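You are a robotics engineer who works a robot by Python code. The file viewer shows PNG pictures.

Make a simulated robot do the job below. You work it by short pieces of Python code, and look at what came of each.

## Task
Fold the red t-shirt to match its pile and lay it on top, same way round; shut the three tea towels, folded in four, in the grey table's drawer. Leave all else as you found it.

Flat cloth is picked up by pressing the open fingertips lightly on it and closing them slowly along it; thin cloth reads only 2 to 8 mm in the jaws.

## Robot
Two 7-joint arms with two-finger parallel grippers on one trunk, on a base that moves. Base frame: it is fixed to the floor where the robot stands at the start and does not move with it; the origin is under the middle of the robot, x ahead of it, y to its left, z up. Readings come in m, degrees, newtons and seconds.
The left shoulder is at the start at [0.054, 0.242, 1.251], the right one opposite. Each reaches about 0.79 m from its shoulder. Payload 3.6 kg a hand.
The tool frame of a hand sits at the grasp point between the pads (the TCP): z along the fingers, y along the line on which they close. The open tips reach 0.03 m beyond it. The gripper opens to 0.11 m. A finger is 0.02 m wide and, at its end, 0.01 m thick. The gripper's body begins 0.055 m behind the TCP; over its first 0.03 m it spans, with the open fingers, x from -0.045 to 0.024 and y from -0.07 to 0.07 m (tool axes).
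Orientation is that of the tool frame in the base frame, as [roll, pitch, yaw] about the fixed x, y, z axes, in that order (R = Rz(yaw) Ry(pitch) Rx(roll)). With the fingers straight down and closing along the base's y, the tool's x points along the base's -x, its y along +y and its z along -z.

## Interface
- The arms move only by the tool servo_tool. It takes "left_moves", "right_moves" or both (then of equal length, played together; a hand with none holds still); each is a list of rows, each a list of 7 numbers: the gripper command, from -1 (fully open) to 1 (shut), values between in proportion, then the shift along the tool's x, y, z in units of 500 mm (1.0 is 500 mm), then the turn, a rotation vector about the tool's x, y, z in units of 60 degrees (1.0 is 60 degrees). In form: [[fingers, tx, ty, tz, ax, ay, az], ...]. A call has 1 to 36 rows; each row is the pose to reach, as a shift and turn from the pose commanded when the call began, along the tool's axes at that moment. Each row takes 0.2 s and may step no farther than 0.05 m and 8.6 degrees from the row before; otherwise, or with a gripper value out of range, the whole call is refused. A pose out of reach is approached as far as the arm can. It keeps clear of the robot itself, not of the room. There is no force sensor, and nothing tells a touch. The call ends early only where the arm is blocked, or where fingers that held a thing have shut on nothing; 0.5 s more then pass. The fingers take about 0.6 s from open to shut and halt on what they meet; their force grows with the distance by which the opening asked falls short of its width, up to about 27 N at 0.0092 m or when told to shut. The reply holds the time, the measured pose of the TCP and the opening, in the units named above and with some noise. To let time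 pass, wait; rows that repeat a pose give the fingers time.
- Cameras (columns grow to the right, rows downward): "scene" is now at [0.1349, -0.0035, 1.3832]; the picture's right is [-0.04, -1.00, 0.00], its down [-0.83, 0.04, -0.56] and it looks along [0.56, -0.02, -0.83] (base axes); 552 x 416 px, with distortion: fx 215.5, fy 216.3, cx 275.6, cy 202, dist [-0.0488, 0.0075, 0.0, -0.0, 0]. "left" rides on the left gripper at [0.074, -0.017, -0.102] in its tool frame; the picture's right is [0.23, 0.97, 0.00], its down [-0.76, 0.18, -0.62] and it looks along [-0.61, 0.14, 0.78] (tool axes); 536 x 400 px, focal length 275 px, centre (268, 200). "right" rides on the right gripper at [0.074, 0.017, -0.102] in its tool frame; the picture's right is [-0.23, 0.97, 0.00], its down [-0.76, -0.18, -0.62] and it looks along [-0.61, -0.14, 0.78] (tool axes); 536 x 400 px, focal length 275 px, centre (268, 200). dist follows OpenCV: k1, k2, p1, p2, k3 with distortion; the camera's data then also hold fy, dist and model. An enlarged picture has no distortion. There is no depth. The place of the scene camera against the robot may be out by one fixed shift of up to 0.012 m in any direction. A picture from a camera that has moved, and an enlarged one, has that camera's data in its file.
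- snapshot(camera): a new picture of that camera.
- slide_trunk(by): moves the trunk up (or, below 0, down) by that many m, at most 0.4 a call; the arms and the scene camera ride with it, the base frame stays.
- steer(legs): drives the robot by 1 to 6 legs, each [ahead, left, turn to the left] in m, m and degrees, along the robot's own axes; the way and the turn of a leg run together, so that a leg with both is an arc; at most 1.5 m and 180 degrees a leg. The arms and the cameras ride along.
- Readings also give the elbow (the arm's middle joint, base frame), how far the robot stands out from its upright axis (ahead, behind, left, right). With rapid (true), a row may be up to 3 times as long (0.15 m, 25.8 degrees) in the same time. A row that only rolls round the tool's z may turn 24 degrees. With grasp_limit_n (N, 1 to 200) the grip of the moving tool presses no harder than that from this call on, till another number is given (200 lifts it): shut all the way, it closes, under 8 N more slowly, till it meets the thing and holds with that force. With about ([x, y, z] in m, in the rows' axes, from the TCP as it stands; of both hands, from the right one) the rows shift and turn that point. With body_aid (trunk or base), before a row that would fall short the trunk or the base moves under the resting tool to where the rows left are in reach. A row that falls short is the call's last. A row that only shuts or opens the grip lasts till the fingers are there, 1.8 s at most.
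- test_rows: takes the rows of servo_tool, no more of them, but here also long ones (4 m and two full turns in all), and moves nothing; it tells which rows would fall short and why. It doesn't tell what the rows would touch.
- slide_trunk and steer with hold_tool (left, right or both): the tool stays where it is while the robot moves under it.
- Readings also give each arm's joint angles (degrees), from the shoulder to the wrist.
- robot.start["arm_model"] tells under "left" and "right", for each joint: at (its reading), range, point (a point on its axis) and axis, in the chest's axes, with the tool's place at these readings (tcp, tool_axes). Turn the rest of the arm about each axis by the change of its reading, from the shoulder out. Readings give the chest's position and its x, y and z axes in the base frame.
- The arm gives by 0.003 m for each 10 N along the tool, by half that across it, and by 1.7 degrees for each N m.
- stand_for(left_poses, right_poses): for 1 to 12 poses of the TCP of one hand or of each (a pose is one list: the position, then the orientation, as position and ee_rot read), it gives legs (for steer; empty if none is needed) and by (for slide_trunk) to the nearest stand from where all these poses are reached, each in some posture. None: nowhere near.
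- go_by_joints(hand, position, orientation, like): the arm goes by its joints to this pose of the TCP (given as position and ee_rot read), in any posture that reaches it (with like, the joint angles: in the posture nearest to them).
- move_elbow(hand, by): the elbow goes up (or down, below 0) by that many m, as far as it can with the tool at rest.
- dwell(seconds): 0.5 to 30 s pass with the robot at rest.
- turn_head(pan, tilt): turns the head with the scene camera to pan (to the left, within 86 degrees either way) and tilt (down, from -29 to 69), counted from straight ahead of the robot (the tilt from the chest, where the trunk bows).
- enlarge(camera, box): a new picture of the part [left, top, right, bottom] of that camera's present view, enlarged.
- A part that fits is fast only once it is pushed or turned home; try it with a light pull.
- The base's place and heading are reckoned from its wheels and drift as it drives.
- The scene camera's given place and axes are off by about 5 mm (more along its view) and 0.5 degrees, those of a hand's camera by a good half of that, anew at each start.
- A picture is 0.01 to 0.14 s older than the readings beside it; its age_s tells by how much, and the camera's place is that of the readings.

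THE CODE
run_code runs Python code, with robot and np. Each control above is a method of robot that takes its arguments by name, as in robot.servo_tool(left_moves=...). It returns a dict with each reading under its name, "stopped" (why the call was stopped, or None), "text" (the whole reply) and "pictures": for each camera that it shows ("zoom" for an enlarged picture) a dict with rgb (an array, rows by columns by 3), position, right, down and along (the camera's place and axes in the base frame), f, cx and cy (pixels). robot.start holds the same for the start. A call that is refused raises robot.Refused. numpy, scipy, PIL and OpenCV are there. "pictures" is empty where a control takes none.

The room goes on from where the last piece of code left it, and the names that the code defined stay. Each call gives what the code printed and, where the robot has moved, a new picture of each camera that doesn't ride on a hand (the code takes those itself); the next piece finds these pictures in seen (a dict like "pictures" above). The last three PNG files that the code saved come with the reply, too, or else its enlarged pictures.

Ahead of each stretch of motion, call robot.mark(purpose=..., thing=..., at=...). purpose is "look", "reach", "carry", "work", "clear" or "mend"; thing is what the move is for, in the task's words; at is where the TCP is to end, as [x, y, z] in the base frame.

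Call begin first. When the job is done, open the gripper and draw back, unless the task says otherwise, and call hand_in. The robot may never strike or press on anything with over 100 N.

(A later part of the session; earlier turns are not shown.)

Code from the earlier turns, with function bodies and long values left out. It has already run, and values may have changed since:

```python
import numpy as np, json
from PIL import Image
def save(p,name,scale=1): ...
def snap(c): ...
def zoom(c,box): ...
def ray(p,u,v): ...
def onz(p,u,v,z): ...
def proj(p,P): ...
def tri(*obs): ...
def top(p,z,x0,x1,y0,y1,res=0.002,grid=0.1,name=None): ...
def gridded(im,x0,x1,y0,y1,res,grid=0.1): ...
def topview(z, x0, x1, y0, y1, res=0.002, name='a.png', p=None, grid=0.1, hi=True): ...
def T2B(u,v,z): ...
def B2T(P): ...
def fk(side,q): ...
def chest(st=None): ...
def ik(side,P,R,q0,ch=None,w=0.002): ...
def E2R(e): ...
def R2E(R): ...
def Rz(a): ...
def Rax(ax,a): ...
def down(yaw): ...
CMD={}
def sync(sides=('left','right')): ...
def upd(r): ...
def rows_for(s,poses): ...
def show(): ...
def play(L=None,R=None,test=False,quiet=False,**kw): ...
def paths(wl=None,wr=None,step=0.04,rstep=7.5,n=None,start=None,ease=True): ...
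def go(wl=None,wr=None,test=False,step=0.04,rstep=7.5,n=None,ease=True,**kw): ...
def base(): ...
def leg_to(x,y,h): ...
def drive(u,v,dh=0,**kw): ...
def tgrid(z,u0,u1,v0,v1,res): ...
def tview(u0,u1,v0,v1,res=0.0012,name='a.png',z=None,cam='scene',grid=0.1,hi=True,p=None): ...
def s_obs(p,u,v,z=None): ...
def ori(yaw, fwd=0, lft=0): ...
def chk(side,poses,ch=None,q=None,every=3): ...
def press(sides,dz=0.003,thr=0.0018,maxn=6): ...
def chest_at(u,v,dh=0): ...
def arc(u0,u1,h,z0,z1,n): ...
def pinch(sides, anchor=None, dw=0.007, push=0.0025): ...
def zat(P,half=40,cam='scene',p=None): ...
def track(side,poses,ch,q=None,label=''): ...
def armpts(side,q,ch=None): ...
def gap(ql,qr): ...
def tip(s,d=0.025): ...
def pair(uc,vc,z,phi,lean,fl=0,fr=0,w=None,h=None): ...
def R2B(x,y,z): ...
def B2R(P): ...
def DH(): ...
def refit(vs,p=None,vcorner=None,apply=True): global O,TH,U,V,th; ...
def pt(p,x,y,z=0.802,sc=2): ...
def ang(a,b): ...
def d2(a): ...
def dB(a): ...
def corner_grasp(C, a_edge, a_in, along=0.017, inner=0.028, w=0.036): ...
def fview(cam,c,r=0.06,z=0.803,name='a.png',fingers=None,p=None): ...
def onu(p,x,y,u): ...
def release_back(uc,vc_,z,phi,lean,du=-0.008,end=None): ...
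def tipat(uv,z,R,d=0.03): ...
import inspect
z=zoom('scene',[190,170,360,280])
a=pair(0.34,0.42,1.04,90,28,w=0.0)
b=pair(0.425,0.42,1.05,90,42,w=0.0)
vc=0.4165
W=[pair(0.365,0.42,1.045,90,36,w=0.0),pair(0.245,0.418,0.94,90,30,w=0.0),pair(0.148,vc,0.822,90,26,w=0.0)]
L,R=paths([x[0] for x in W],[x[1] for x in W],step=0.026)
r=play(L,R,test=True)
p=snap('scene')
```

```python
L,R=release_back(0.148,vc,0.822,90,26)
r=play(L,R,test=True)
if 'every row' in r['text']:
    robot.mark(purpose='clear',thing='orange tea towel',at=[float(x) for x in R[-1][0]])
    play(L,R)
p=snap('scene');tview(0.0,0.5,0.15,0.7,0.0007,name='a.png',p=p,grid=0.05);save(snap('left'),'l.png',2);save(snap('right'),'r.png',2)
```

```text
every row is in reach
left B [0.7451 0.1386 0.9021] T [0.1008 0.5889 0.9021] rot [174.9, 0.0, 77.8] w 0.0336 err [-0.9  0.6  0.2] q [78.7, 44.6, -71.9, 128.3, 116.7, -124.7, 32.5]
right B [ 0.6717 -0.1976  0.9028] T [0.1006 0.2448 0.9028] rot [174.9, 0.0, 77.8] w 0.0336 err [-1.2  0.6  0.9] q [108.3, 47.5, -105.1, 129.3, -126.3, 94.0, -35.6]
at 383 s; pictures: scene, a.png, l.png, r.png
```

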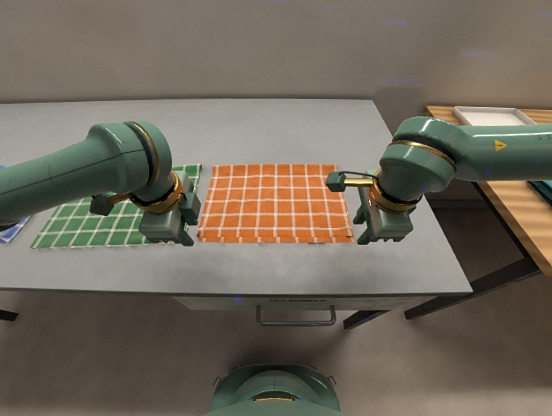

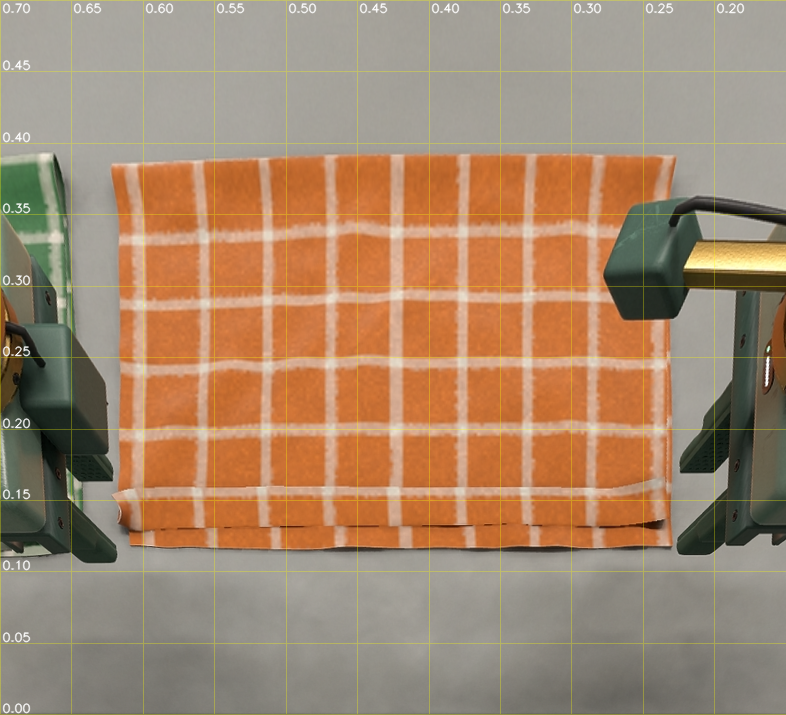

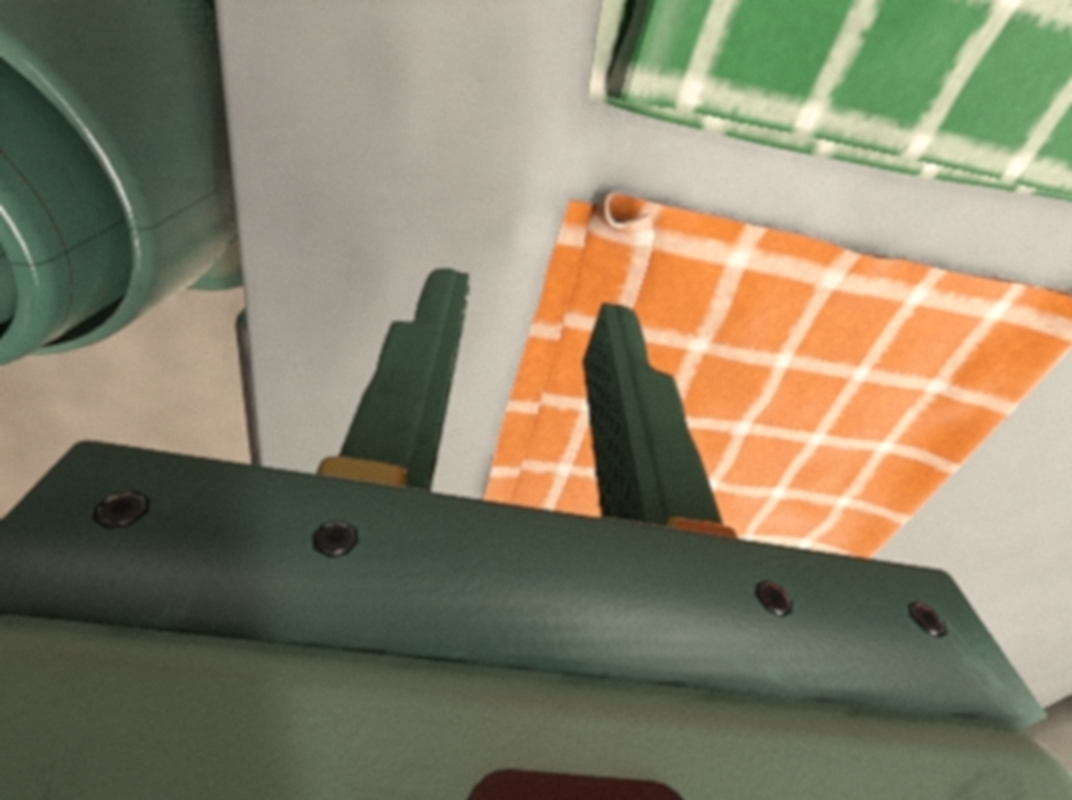

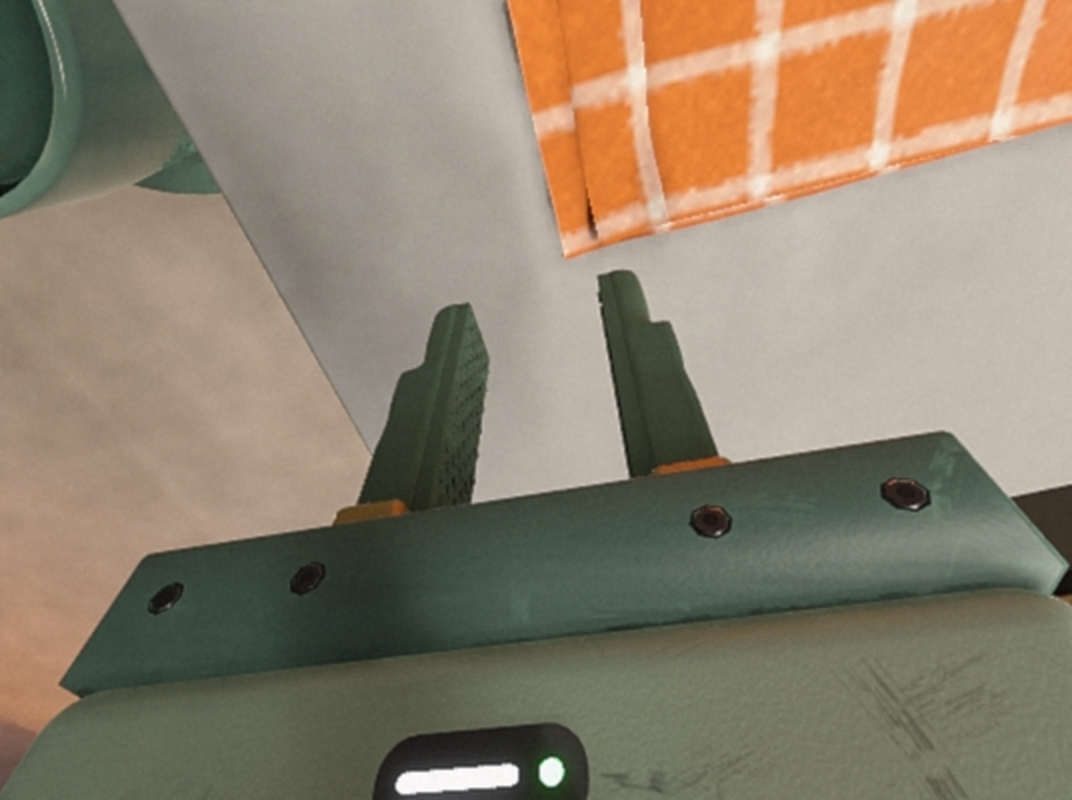

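```python
zl=zat(T2B(0.14,0.59,0.805),50,'left');zr=zat(T2B(0.14,0.25,0.805),50,'right');save(zl,'l.png',1.5);save(zr,'r.png',1.5)
zs=zoom('scene',[190,215,270,255]);zs2=zoom('scene',[285,215,365,255])
a=np.vstack([zs['rgb'],zs2['rgb']]);Image.fromarray(a).resize((a.shape[1]*2,a.shape[0]*2),Image.LANCZOS).save('z.png');print(zs['rgb'].shape,zl['rgb'].shape)
```

```text
(417, 552, 3) (400, 536, 3)
at 383 s; pictures: l.png, r.png, z.png
```

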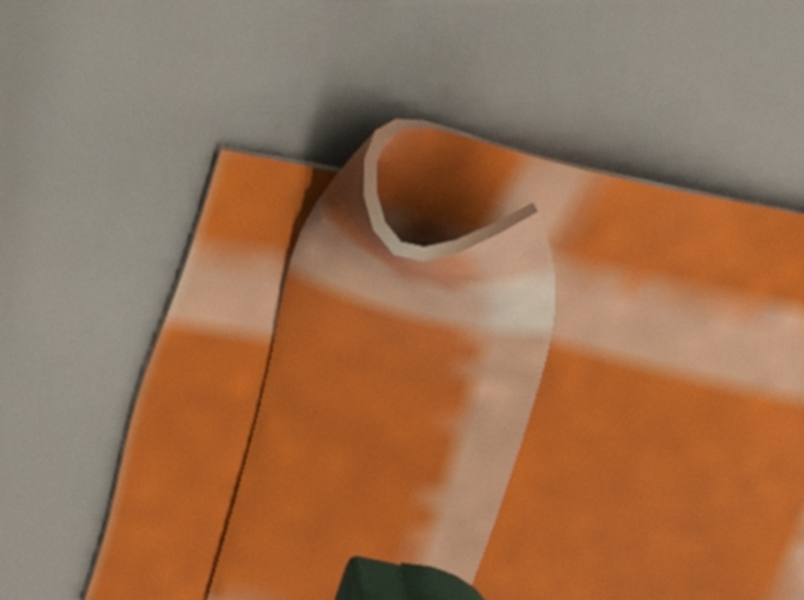

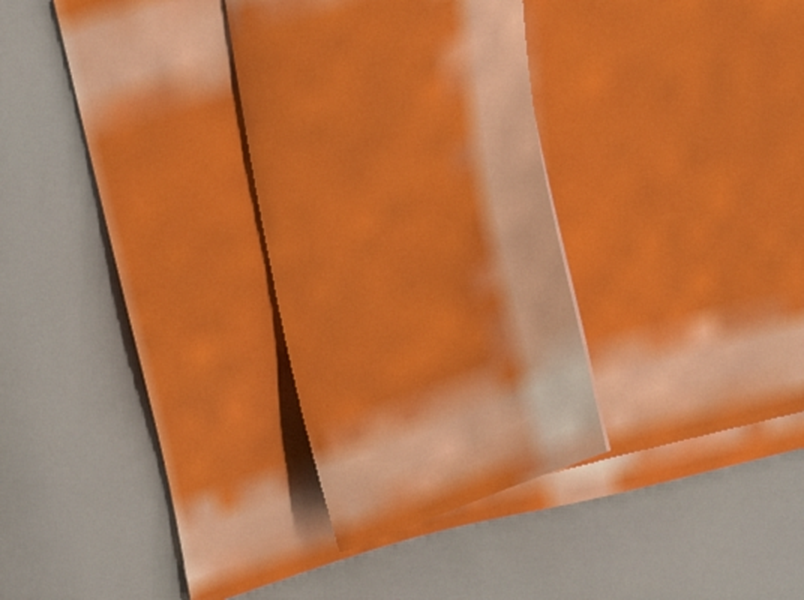

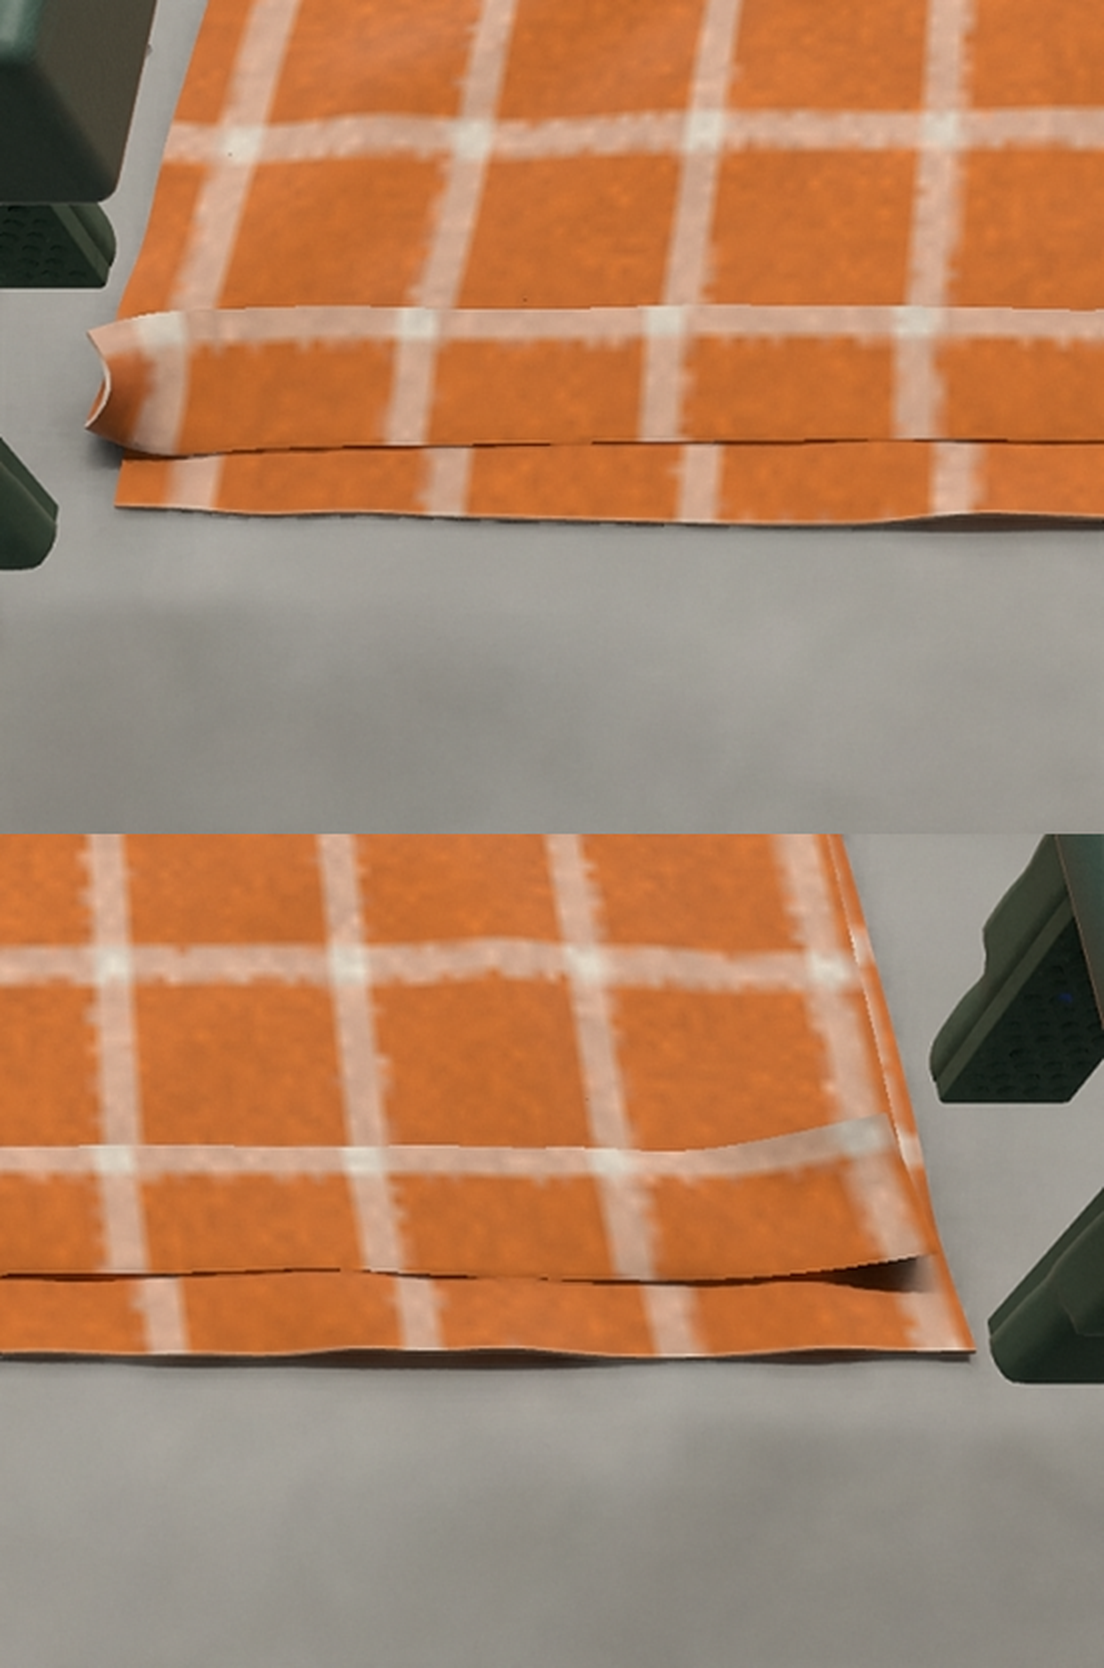

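```python
def tr(p1,a,s1,p2,b,s2):
    r=tri([(p1,a[0]/s1,a[1]/s1),(p2,b[0]/s2,b[1]/s2)]) if len(inspect.signature(tri).parameters)==1 else tri(p1,(a[0]/s1,a[1]/s1),p2,(b[0]/s2,b[1]/s2))
    return r
try:
    for nm,args in dict(lcorner=(zl,(537,208),1.5,zs,(88,330),2),lcross=(zl,(520,305),1.5,zs,(160,328),2),lref=(zl,(222,148),1.5,zs,(116,506),2),rcorner=(zr,(609,450),1.5,zs2,(887,279),2),rcross=(zr,(560,410),1.5,zs2,(860,301),2),rref=(zr,(190,602),1.5,zs2,(975,516),2)).items():
        r=tr(*args);P=r[0] if isinstance(r,tuple) else r
        print(nm,B2T(P).round(4),r[1] if isinstance(r,tuple) else '')
except Exception as e: print(e)
```

```text
not enough values to unpack (expected 3, got 2)
at 383 s; pictures: none, as the robot has not moved
```

```python
def tr(p1,a,s1,p2,b,s2): return tri((p1,a[0]/s1,a[1]/s1),(p2,b[0]/s2,b[1]/s2))
for nm,args in dict(lcorner=(zl,(537,208),1.5,zs,(88,330),2),lcross=(zl,(520,305),1.5,zs,(160,328),2),lref=(zl,(222,148),1.5,zs,(116,506),2),lcross2=(zl,(222,288),1.5,zs,(195,490),2),rcorner=(zr,(609,450),1.5,zs2,(887,279),2),rcross=(zr,(560,410),1.5,zs2,(860,301),2),rref=(zr,(190,602),1.5,zs2,(975,516),2)).items():
    r=tr(*args);print(nm,B2T(r[0]).round(4),r[1])
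```

```text
lcorner [0.1387 0.6093 0.829 ] [0.0018, 0.0018]
lcross [0.1424 0.5992 0.8237] [0.0018, 0.0018]
lref [0.1153 0.6037 0.8111] [0.0026, 0.0026]
lcross2 [0.1189 0.5911 0.8104] [0.0026, 0.0026]
rcorner [0.1525 0.2415 0.8235] [0.0022, 0.0022]
rcross [0.1491 0.246  0.8218] [0.0027, 0.0027]
rref [0.1156 0.2293 0.8057] [0.002, 0.002]
at 383 s; pictures: none, as the robot has not moved
```

```python
def PP(u,z,lean,w): return pair(u,0.418,z+0.005,90,lean,w=w,h=0.166)
W=[PP(0.17,0.85,0,0.004),PP(0.182,0.815,-6,0.004),PP(0.172,0.8075,-8,0.004),PP(0.125,0.8075,-10,0.004),PP(0.095,0.808,-10,0.004),PP(0.07,0.85,-8,0.004)]
L1,R1=paths([x[0] for x in W[:2]],[x[1] for x in W[:2]],step=0.03)
L2,R2=paths([x[0] for x in W[2:]],[x[1] for x in W[2:]],step=0.014,start={'left':list(L1[-1]),'right':list(R1[-1])},ease=False)
L,R=L1+L2,R1+R2
r=play(L,R,test=True);print(len(L))
if 'every row' in r['text']:
    robot.mark(purpose='mend',thing='orange tea towel',at=[float(x) for x in W[4][1][0]])
    play(L,R)
p=snap('scene');tview(0.0,0.5,0.15,0.7,0.0007,name='a.png',p=p,grid=0.05);save(snap('left'),'l.png',2);save(snap('right'),'r.png',2)
```

```text
every row is in reach
16
left B [0.7172 0.1402 0.8803] T [0.0732 0.5846 0.8803] rot [-172.1, -0.1, 77.7] w 0.0034 err [-0.2  0.6  0.5] q [77.8, 43.2, -74.8, 124.0, 126.1, -124.3, 31.8]
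right B [ 0.6459 -0.1848  0.88  ] T [0.0726 0.2518 0.88  ] rot [-172.1, 0.0, 77.8] w 0.0032 err [-0.9  0.   0.2] q [104.7, 44.9, -105.7, 124.8, -116.5, 94.6, -39.7]
at 386 s; pictures: scene, a.png, l.png, r.png
```

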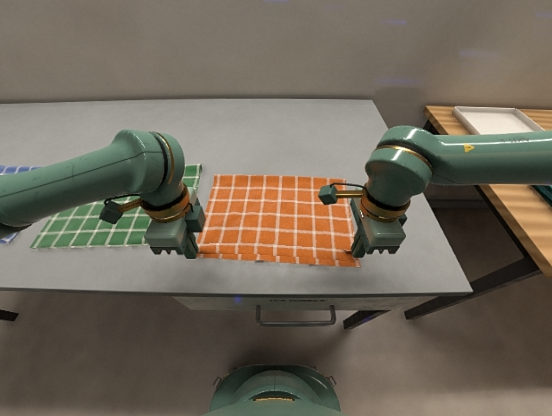

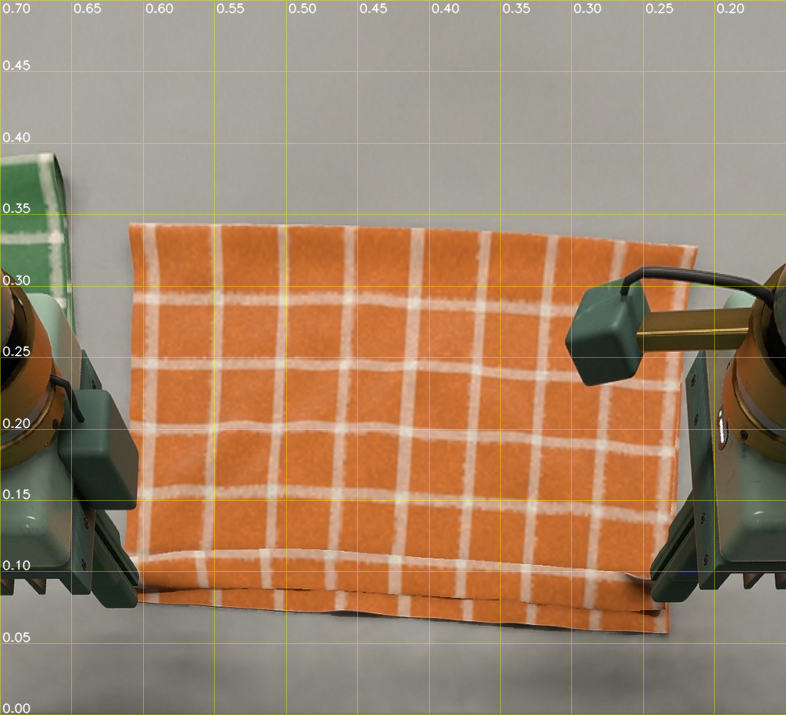

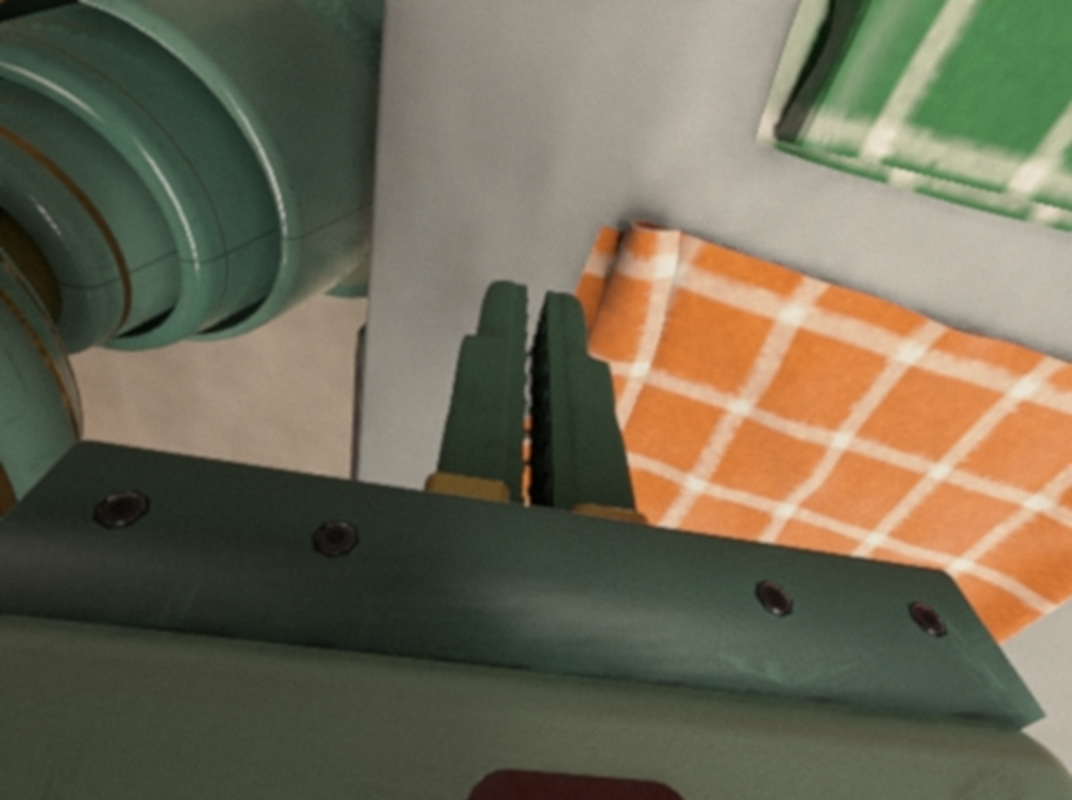

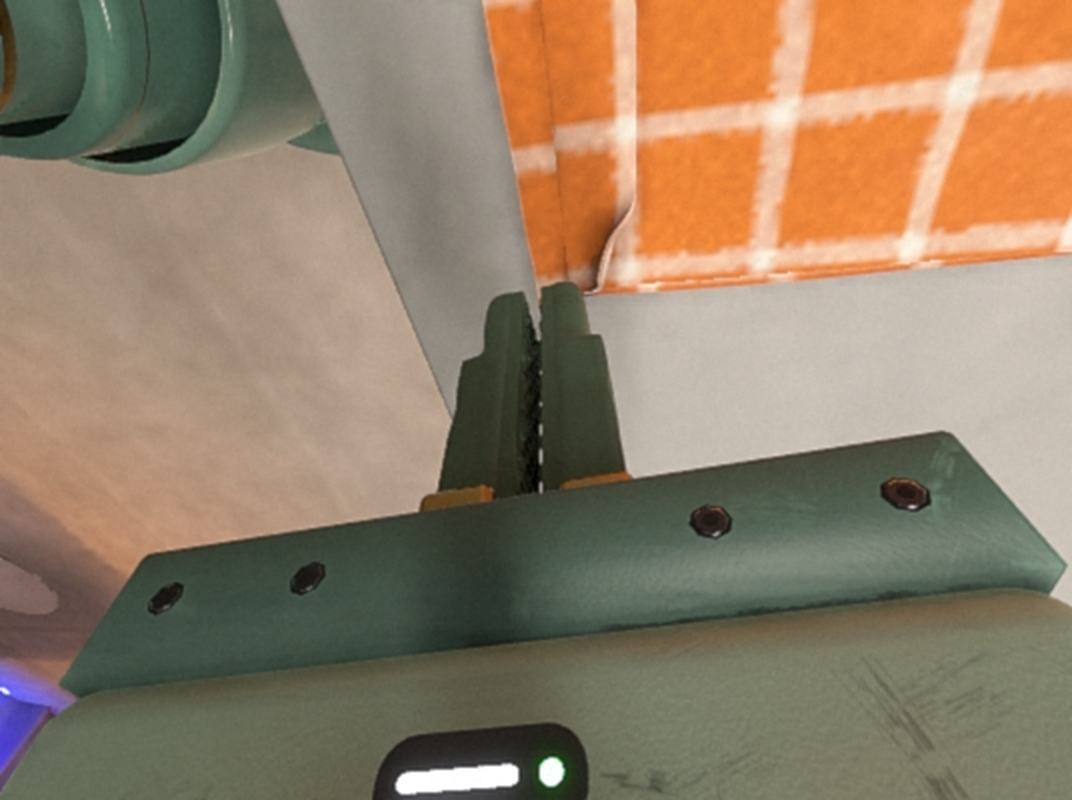

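```python
Rl=ori(89,4);Rr=ori(86,4)
wl=[(T2B(0.2,0.585,0.905),ori(90,0),0.025),(T2B(0.325,0.585,0.875),Rl,0.04)]
wr=[(T2B(0.2,0.24,0.905),ori(88,0),0.025),(T2B(0.31,0.234,0.875),Rr,0.04)]
L,R=paths(wl,wr,step=0.035)
r=play(L,R,test=True)
if 'every row' in r['text']:
    robot.mark(purpose='mend',thing='orange tea towel',at=[float(x) for x in T2B(0.31,0.234,0.83)])
    play(L,R)
fview('left',(0.32,0.58),0.06,z=0.806,name='l.png');fview('right',(0.31,0.235),0.06,z=0.806,name='r.png');tview(0.0,0.5,0.15,0.7,0.0007,name='a.png',grid=0.05)
```

```text
every row is in reach
left B [0.9629 0.0873 0.8751] T [0.3245 0.5851 0.8751] rot [176.0, -0.1, 76.8] w 0.0388 err [-0.5  0.2  0.1] q [79.6, 18.2, -59.3, 64.0, 98.9, -119.9, -13.4]
right B [ 0.8736 -0.2527  0.8755] T [0.3096 0.2339 0.8755] rot [176.1, -0.2, 73.8] w 0.0403 err [-0.5  0.   0.5] q [102.9, 27.6, -104.5, 71.7, -113.2, 88.5, -67.7]
at 389 s; pictures: scene, l.png, r.png, a.png
```

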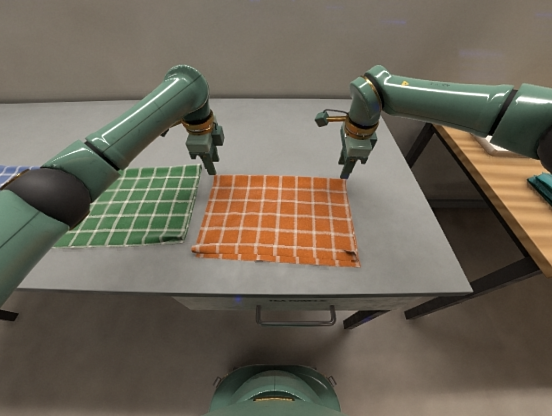

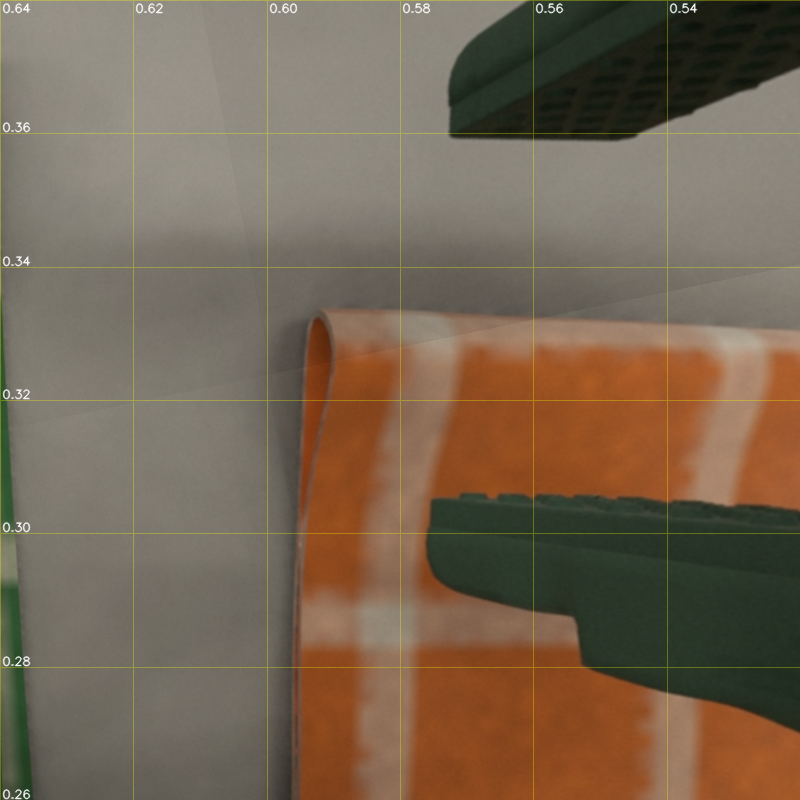

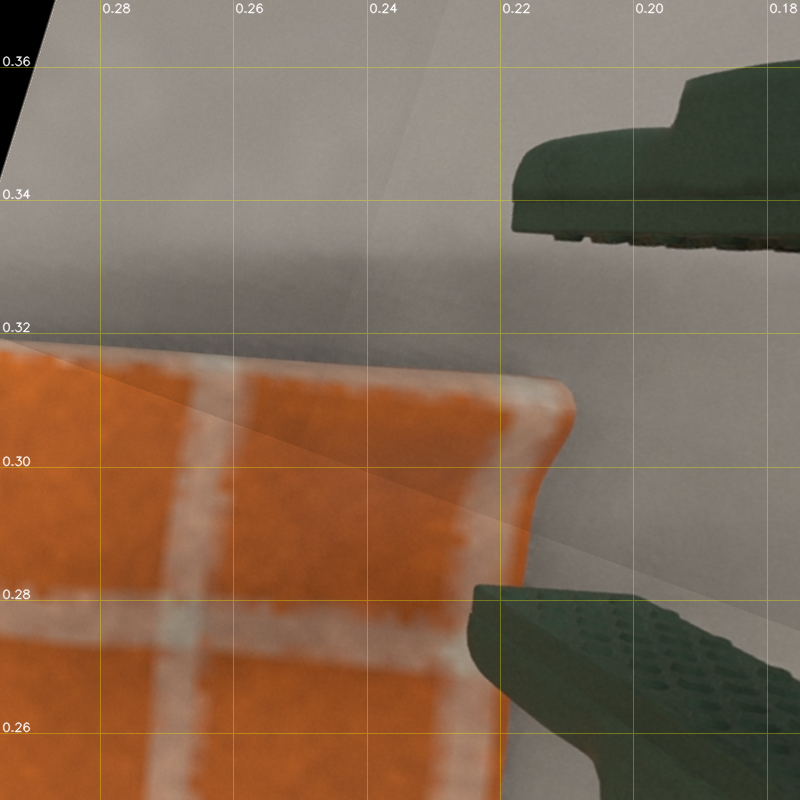

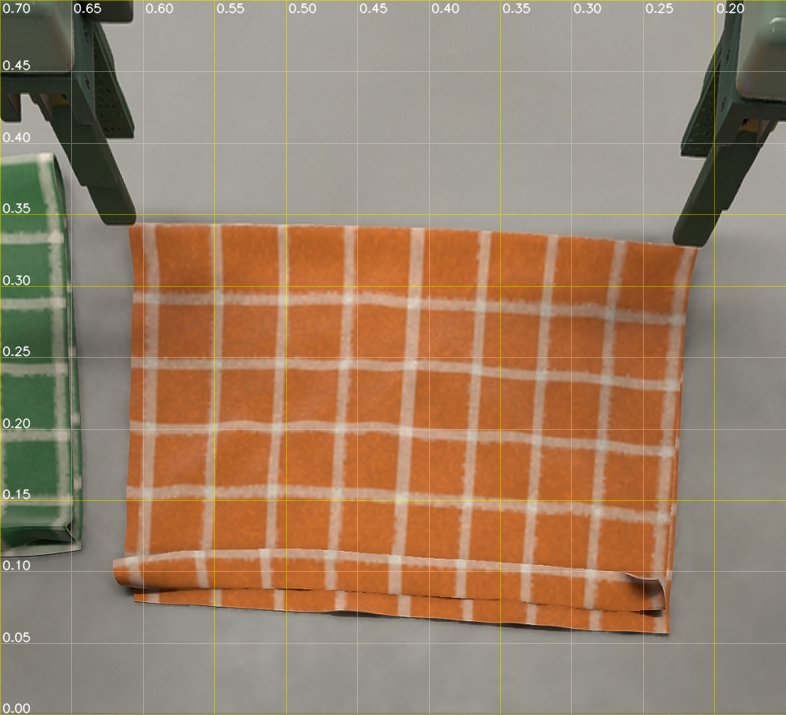

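```python
Rl=ori(88,0);Rr=ori(86,0)
PL=T2B(0.322,0.578,0.829);PR=T2B(0.304,0.232,0.8292)
robot.mark(purpose='mend',thing='orange tea towel',at=[float(x) for x in PR])
L,R=paths([(PL+[0,0,0.012],Rl,0.038),(PL,Rl,0.038)],[(PR+[0,0,0.012],Rr,0.038),(PR,Rr,0.038)],step=0.018)
play(L,R)
pinch(['left','right'],anchor={'left':-dB(-2),'right':-dB(-4)},push=0.002)
save(snap('left'),'l.png',2);save(snap('right'),'r.png',2);tview(0.0,0.5,0.15,0.7,0.0007,name='a.png',grid=0.05)
```

```text
left B [0.9581 0.0814 0.8312] T [0.3211 0.5783 0.8312] rot [179.9, 0.0, 76.0] w 0.0388 err [-0.8  0.5  2.2] q [77.2, 14.4, -59.7, 55.9, 95.9, -116.1, -19.5]
right B [ 0.8672 -0.2534  0.8321] T [0.3034 0.2319 0.8321] rot [-180.0, 0.0, 73.8] w 0.0374 err [-0.6 -0.   2.9] q [98.1, 25.3, -105.2, 66.2, -111.6, 87.3, -70.5]
left B [0.9419 0.0852 0.8311] T [0.3044 0.5786 0.8311] rot [179.8, 0.0, 75.7] w 0.0099 err [-0.6  0.1  1.9] q [75.4, 17.5, -60.3, 63.6, 97.9, -118.1, -14.8]
right B [ 0.8509 -0.2477  0.8319] T [0.2863 0.234  0.8319] rot [179.8, 0.0, 73.7] w 0.0097 err [-0.6  0.9  1.8] q [98.5, 28.0, -105.4, 72.9, -113.0, 86.7, -66.1]
at 392 s; pictures: scene, l.png, r.png, a.png
```

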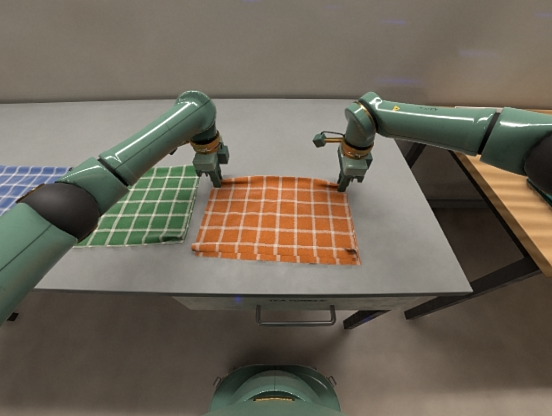

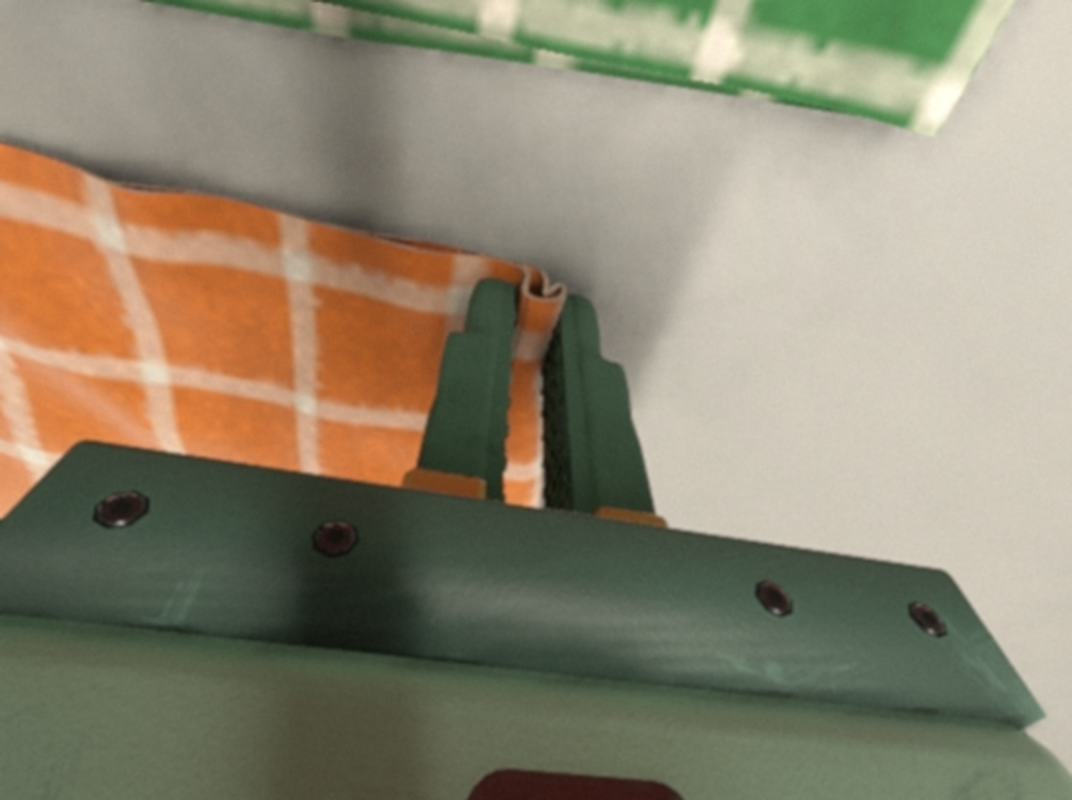

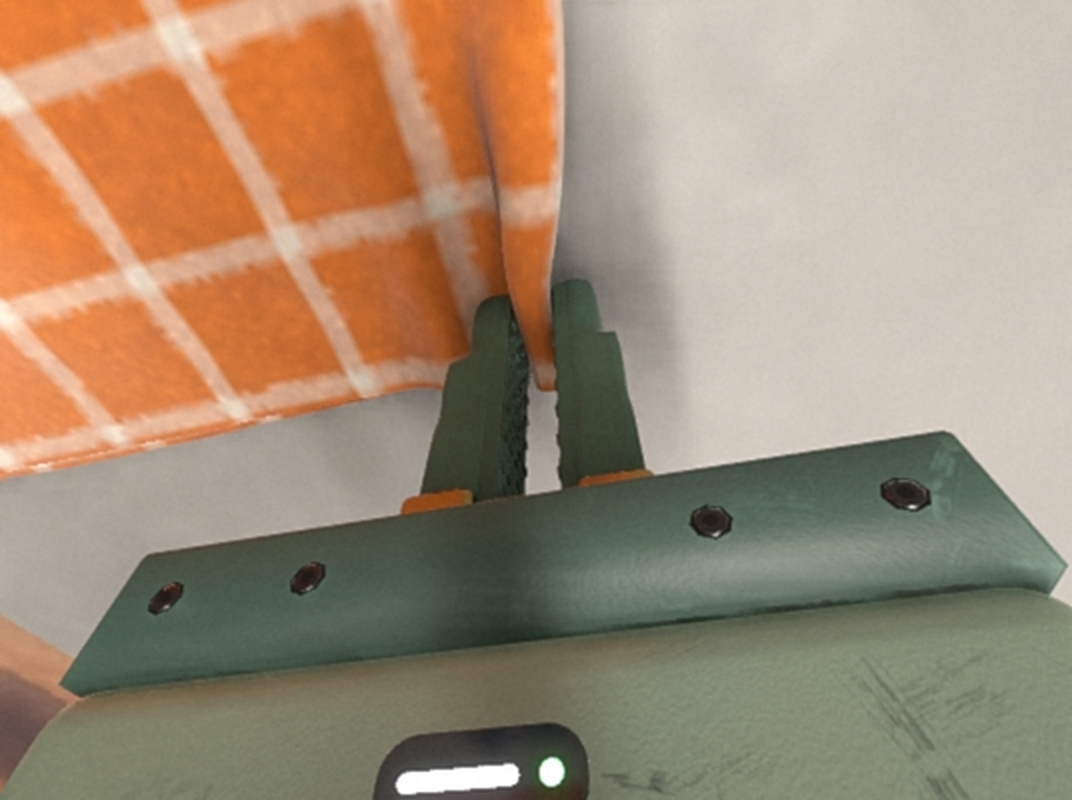

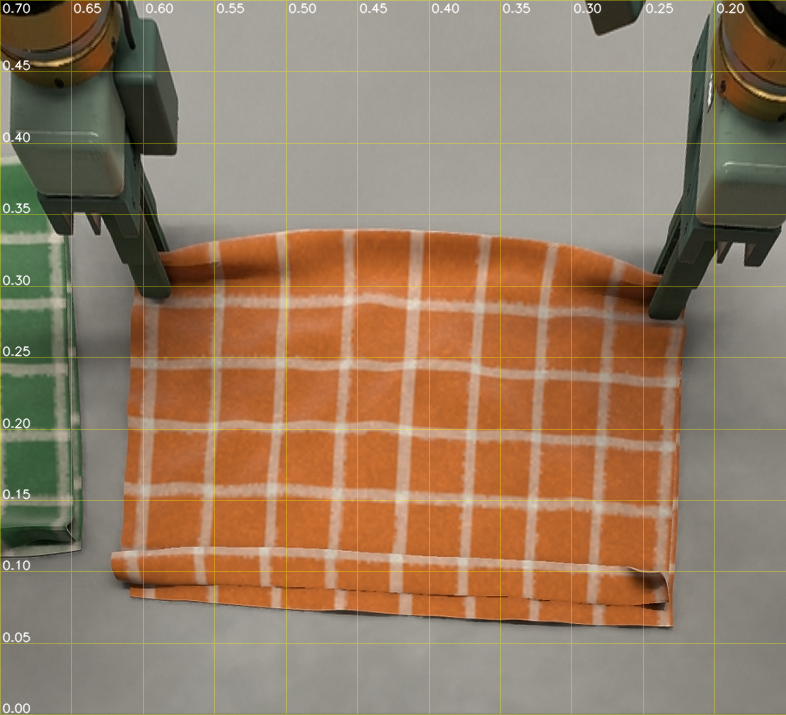

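```python
half=0.1715
W=[pair(0.285,0.407,0.84,88,0,w=0.0),pair(0.21,0.41,0.96,90,0,w=0.0),pair(0.13,0.412,1.09,90,0,w=0.0)]
L,R=paths([x[0] for x in W],[x[1] for x in W],step=0.033)
L=[tuple(CMD['left'])]+L;R=[tuple(CMD['right'])]+R
r=play(L,R,test=True)
if 'every row' in r['text']:
    robot.mark(purpose='mend',thing='orange tea towel',at=[float(x) for x in W[-1][1][0]])
    play(L,R)
p=snap('scene');save(p,'s.png',2);save(snap('left'),'l.png',2);save(zoom('scene',[170,180,380,280]),'z.png',2)
```

```text
every row is in reach
left B [0.7712 0.1269 1.1152] T [0.1288 0.583  1.1152] rot [-179.9, -0.2, 77.6] w 0.0099 err [-1.3 -0.2  0.2] q [120.4, 38.9, -79.6, 108.1, 161.7, -134.6, 33.4]
right B [ 0.6985 -0.208   1.115 ] T [0.129  0.2403 1.115 ] rot [179.9, -0.1, 77.7] w 0.0097 err [-1.1  0.1  0. ] q [134.8, 43.0, -97.5, 109.6, -102.3, 118.5, -63.3]
at 396 s; pictures: scene, s.png, l.png, z.png
```

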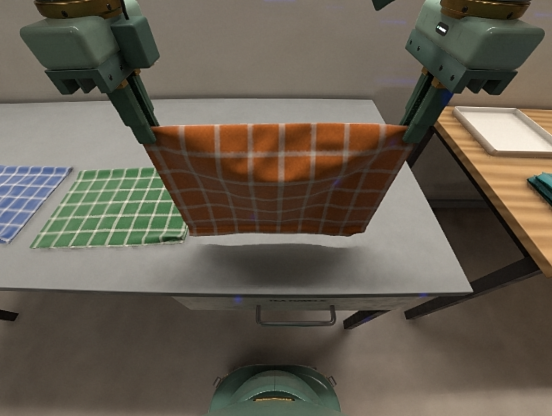

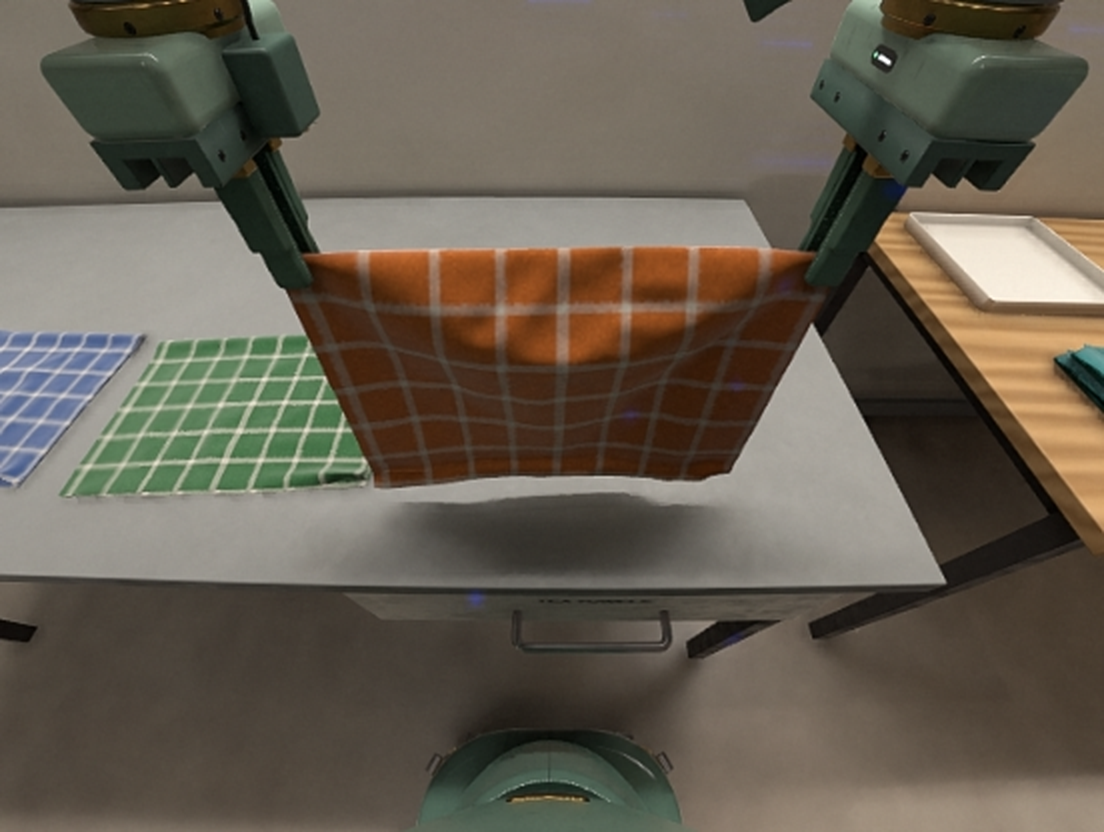

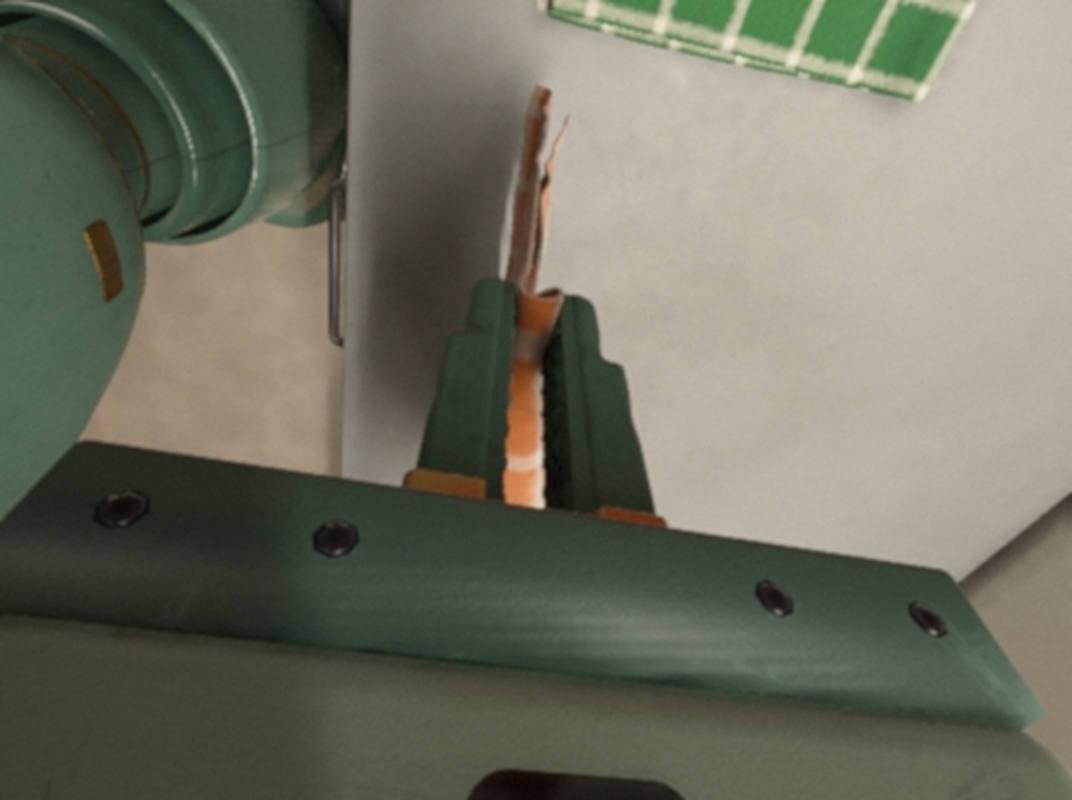

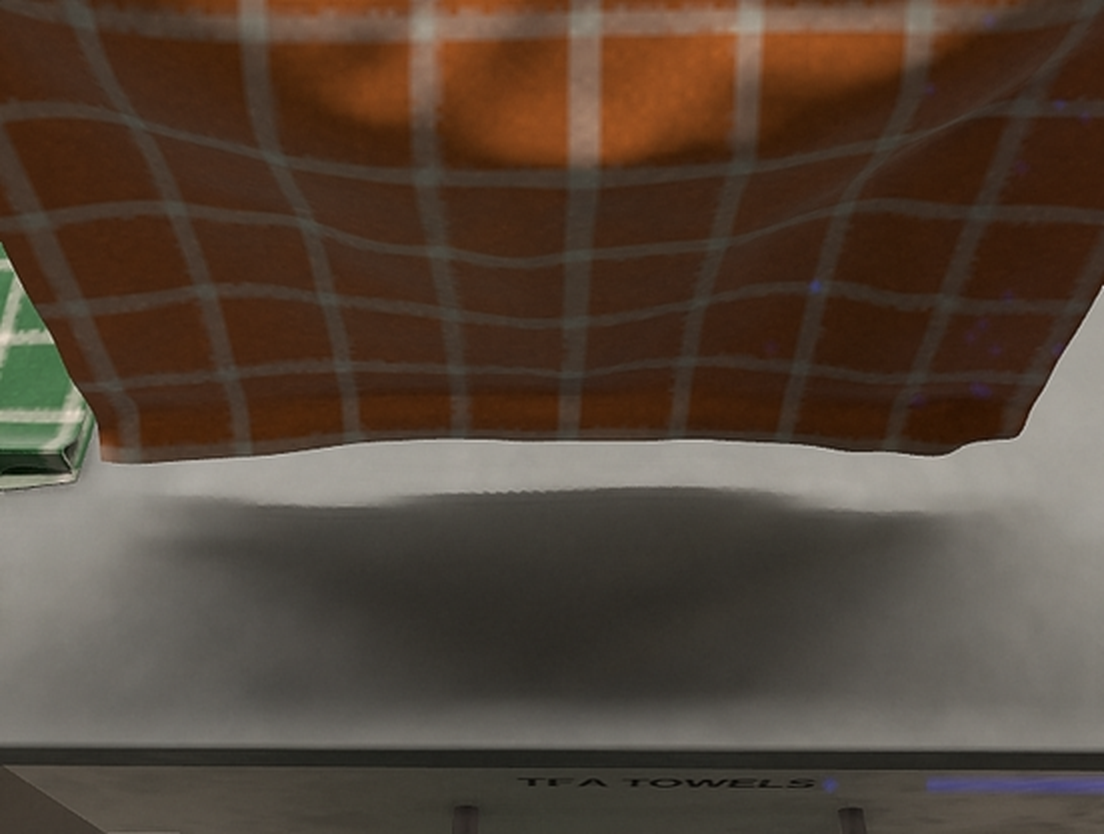

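```python
vc=0.415
A=[pair(0.07,0.413,1.08,90,-5,w=0.0),pair(0.035,0.414,1.06,90,-8,w=0.0)]
L0,R0=paths([x[0] for x in A],[x[1] for x in A],step=0.03)
W=[pair(0.10,vc,1.032,90,-6,w=0.0),pair(0.20,vc,0.985,90,-4,w=0.0),pair(0.30,vc,0.895,90,-2,w=0.0),pair(0.35,vc,0.813,90,0,w=0.0)]
L1,R1=paths([x[0] for x in W],[x[1] for x in W],step=0.028,start={'left':list(L0[-1]),'right':list(R0[-1])})
L,R=L0+L1,R0+R1
r=play(L,R,test=True);print(len(L))
if 'every row' in r['text']:
    robot.mark(purpose='mend',thing='orange tea towel',at=[float(x) for x in W[-1][1][0]])
    play(L,R)
p=snap('scene');tview(0.0,0.5,0.15,0.7,0.0007,name='a.png',p=p,grid=0.05);save(snap('left'),'l.png',2);save(snap('right'),'r.png',2)
```

```text
every row is in reach
23
left B [0.9869 0.0835 0.8385] T [0.3488 0.5865 0.8385] rot [-179.9, -0.1, 78.0] w 0.0099 err [-1.2  0.3  0.5] q [91.5, 12.1, -88.8, 41.4, 114.2, -98.6, -30.2]
right B [ 0.9141 -0.2518  0.8385] T [0.3489 0.2434 0.8385] rot [-179.9, 0.1, 77.7] w 0.0097 err [-1.1  0.1  0.5] q [97.4, 14.1, -105.5, 43.8, -107.5, 90.2, -87.3]
at 403 s; pictures: scene, a.png, l.png, r.png
```

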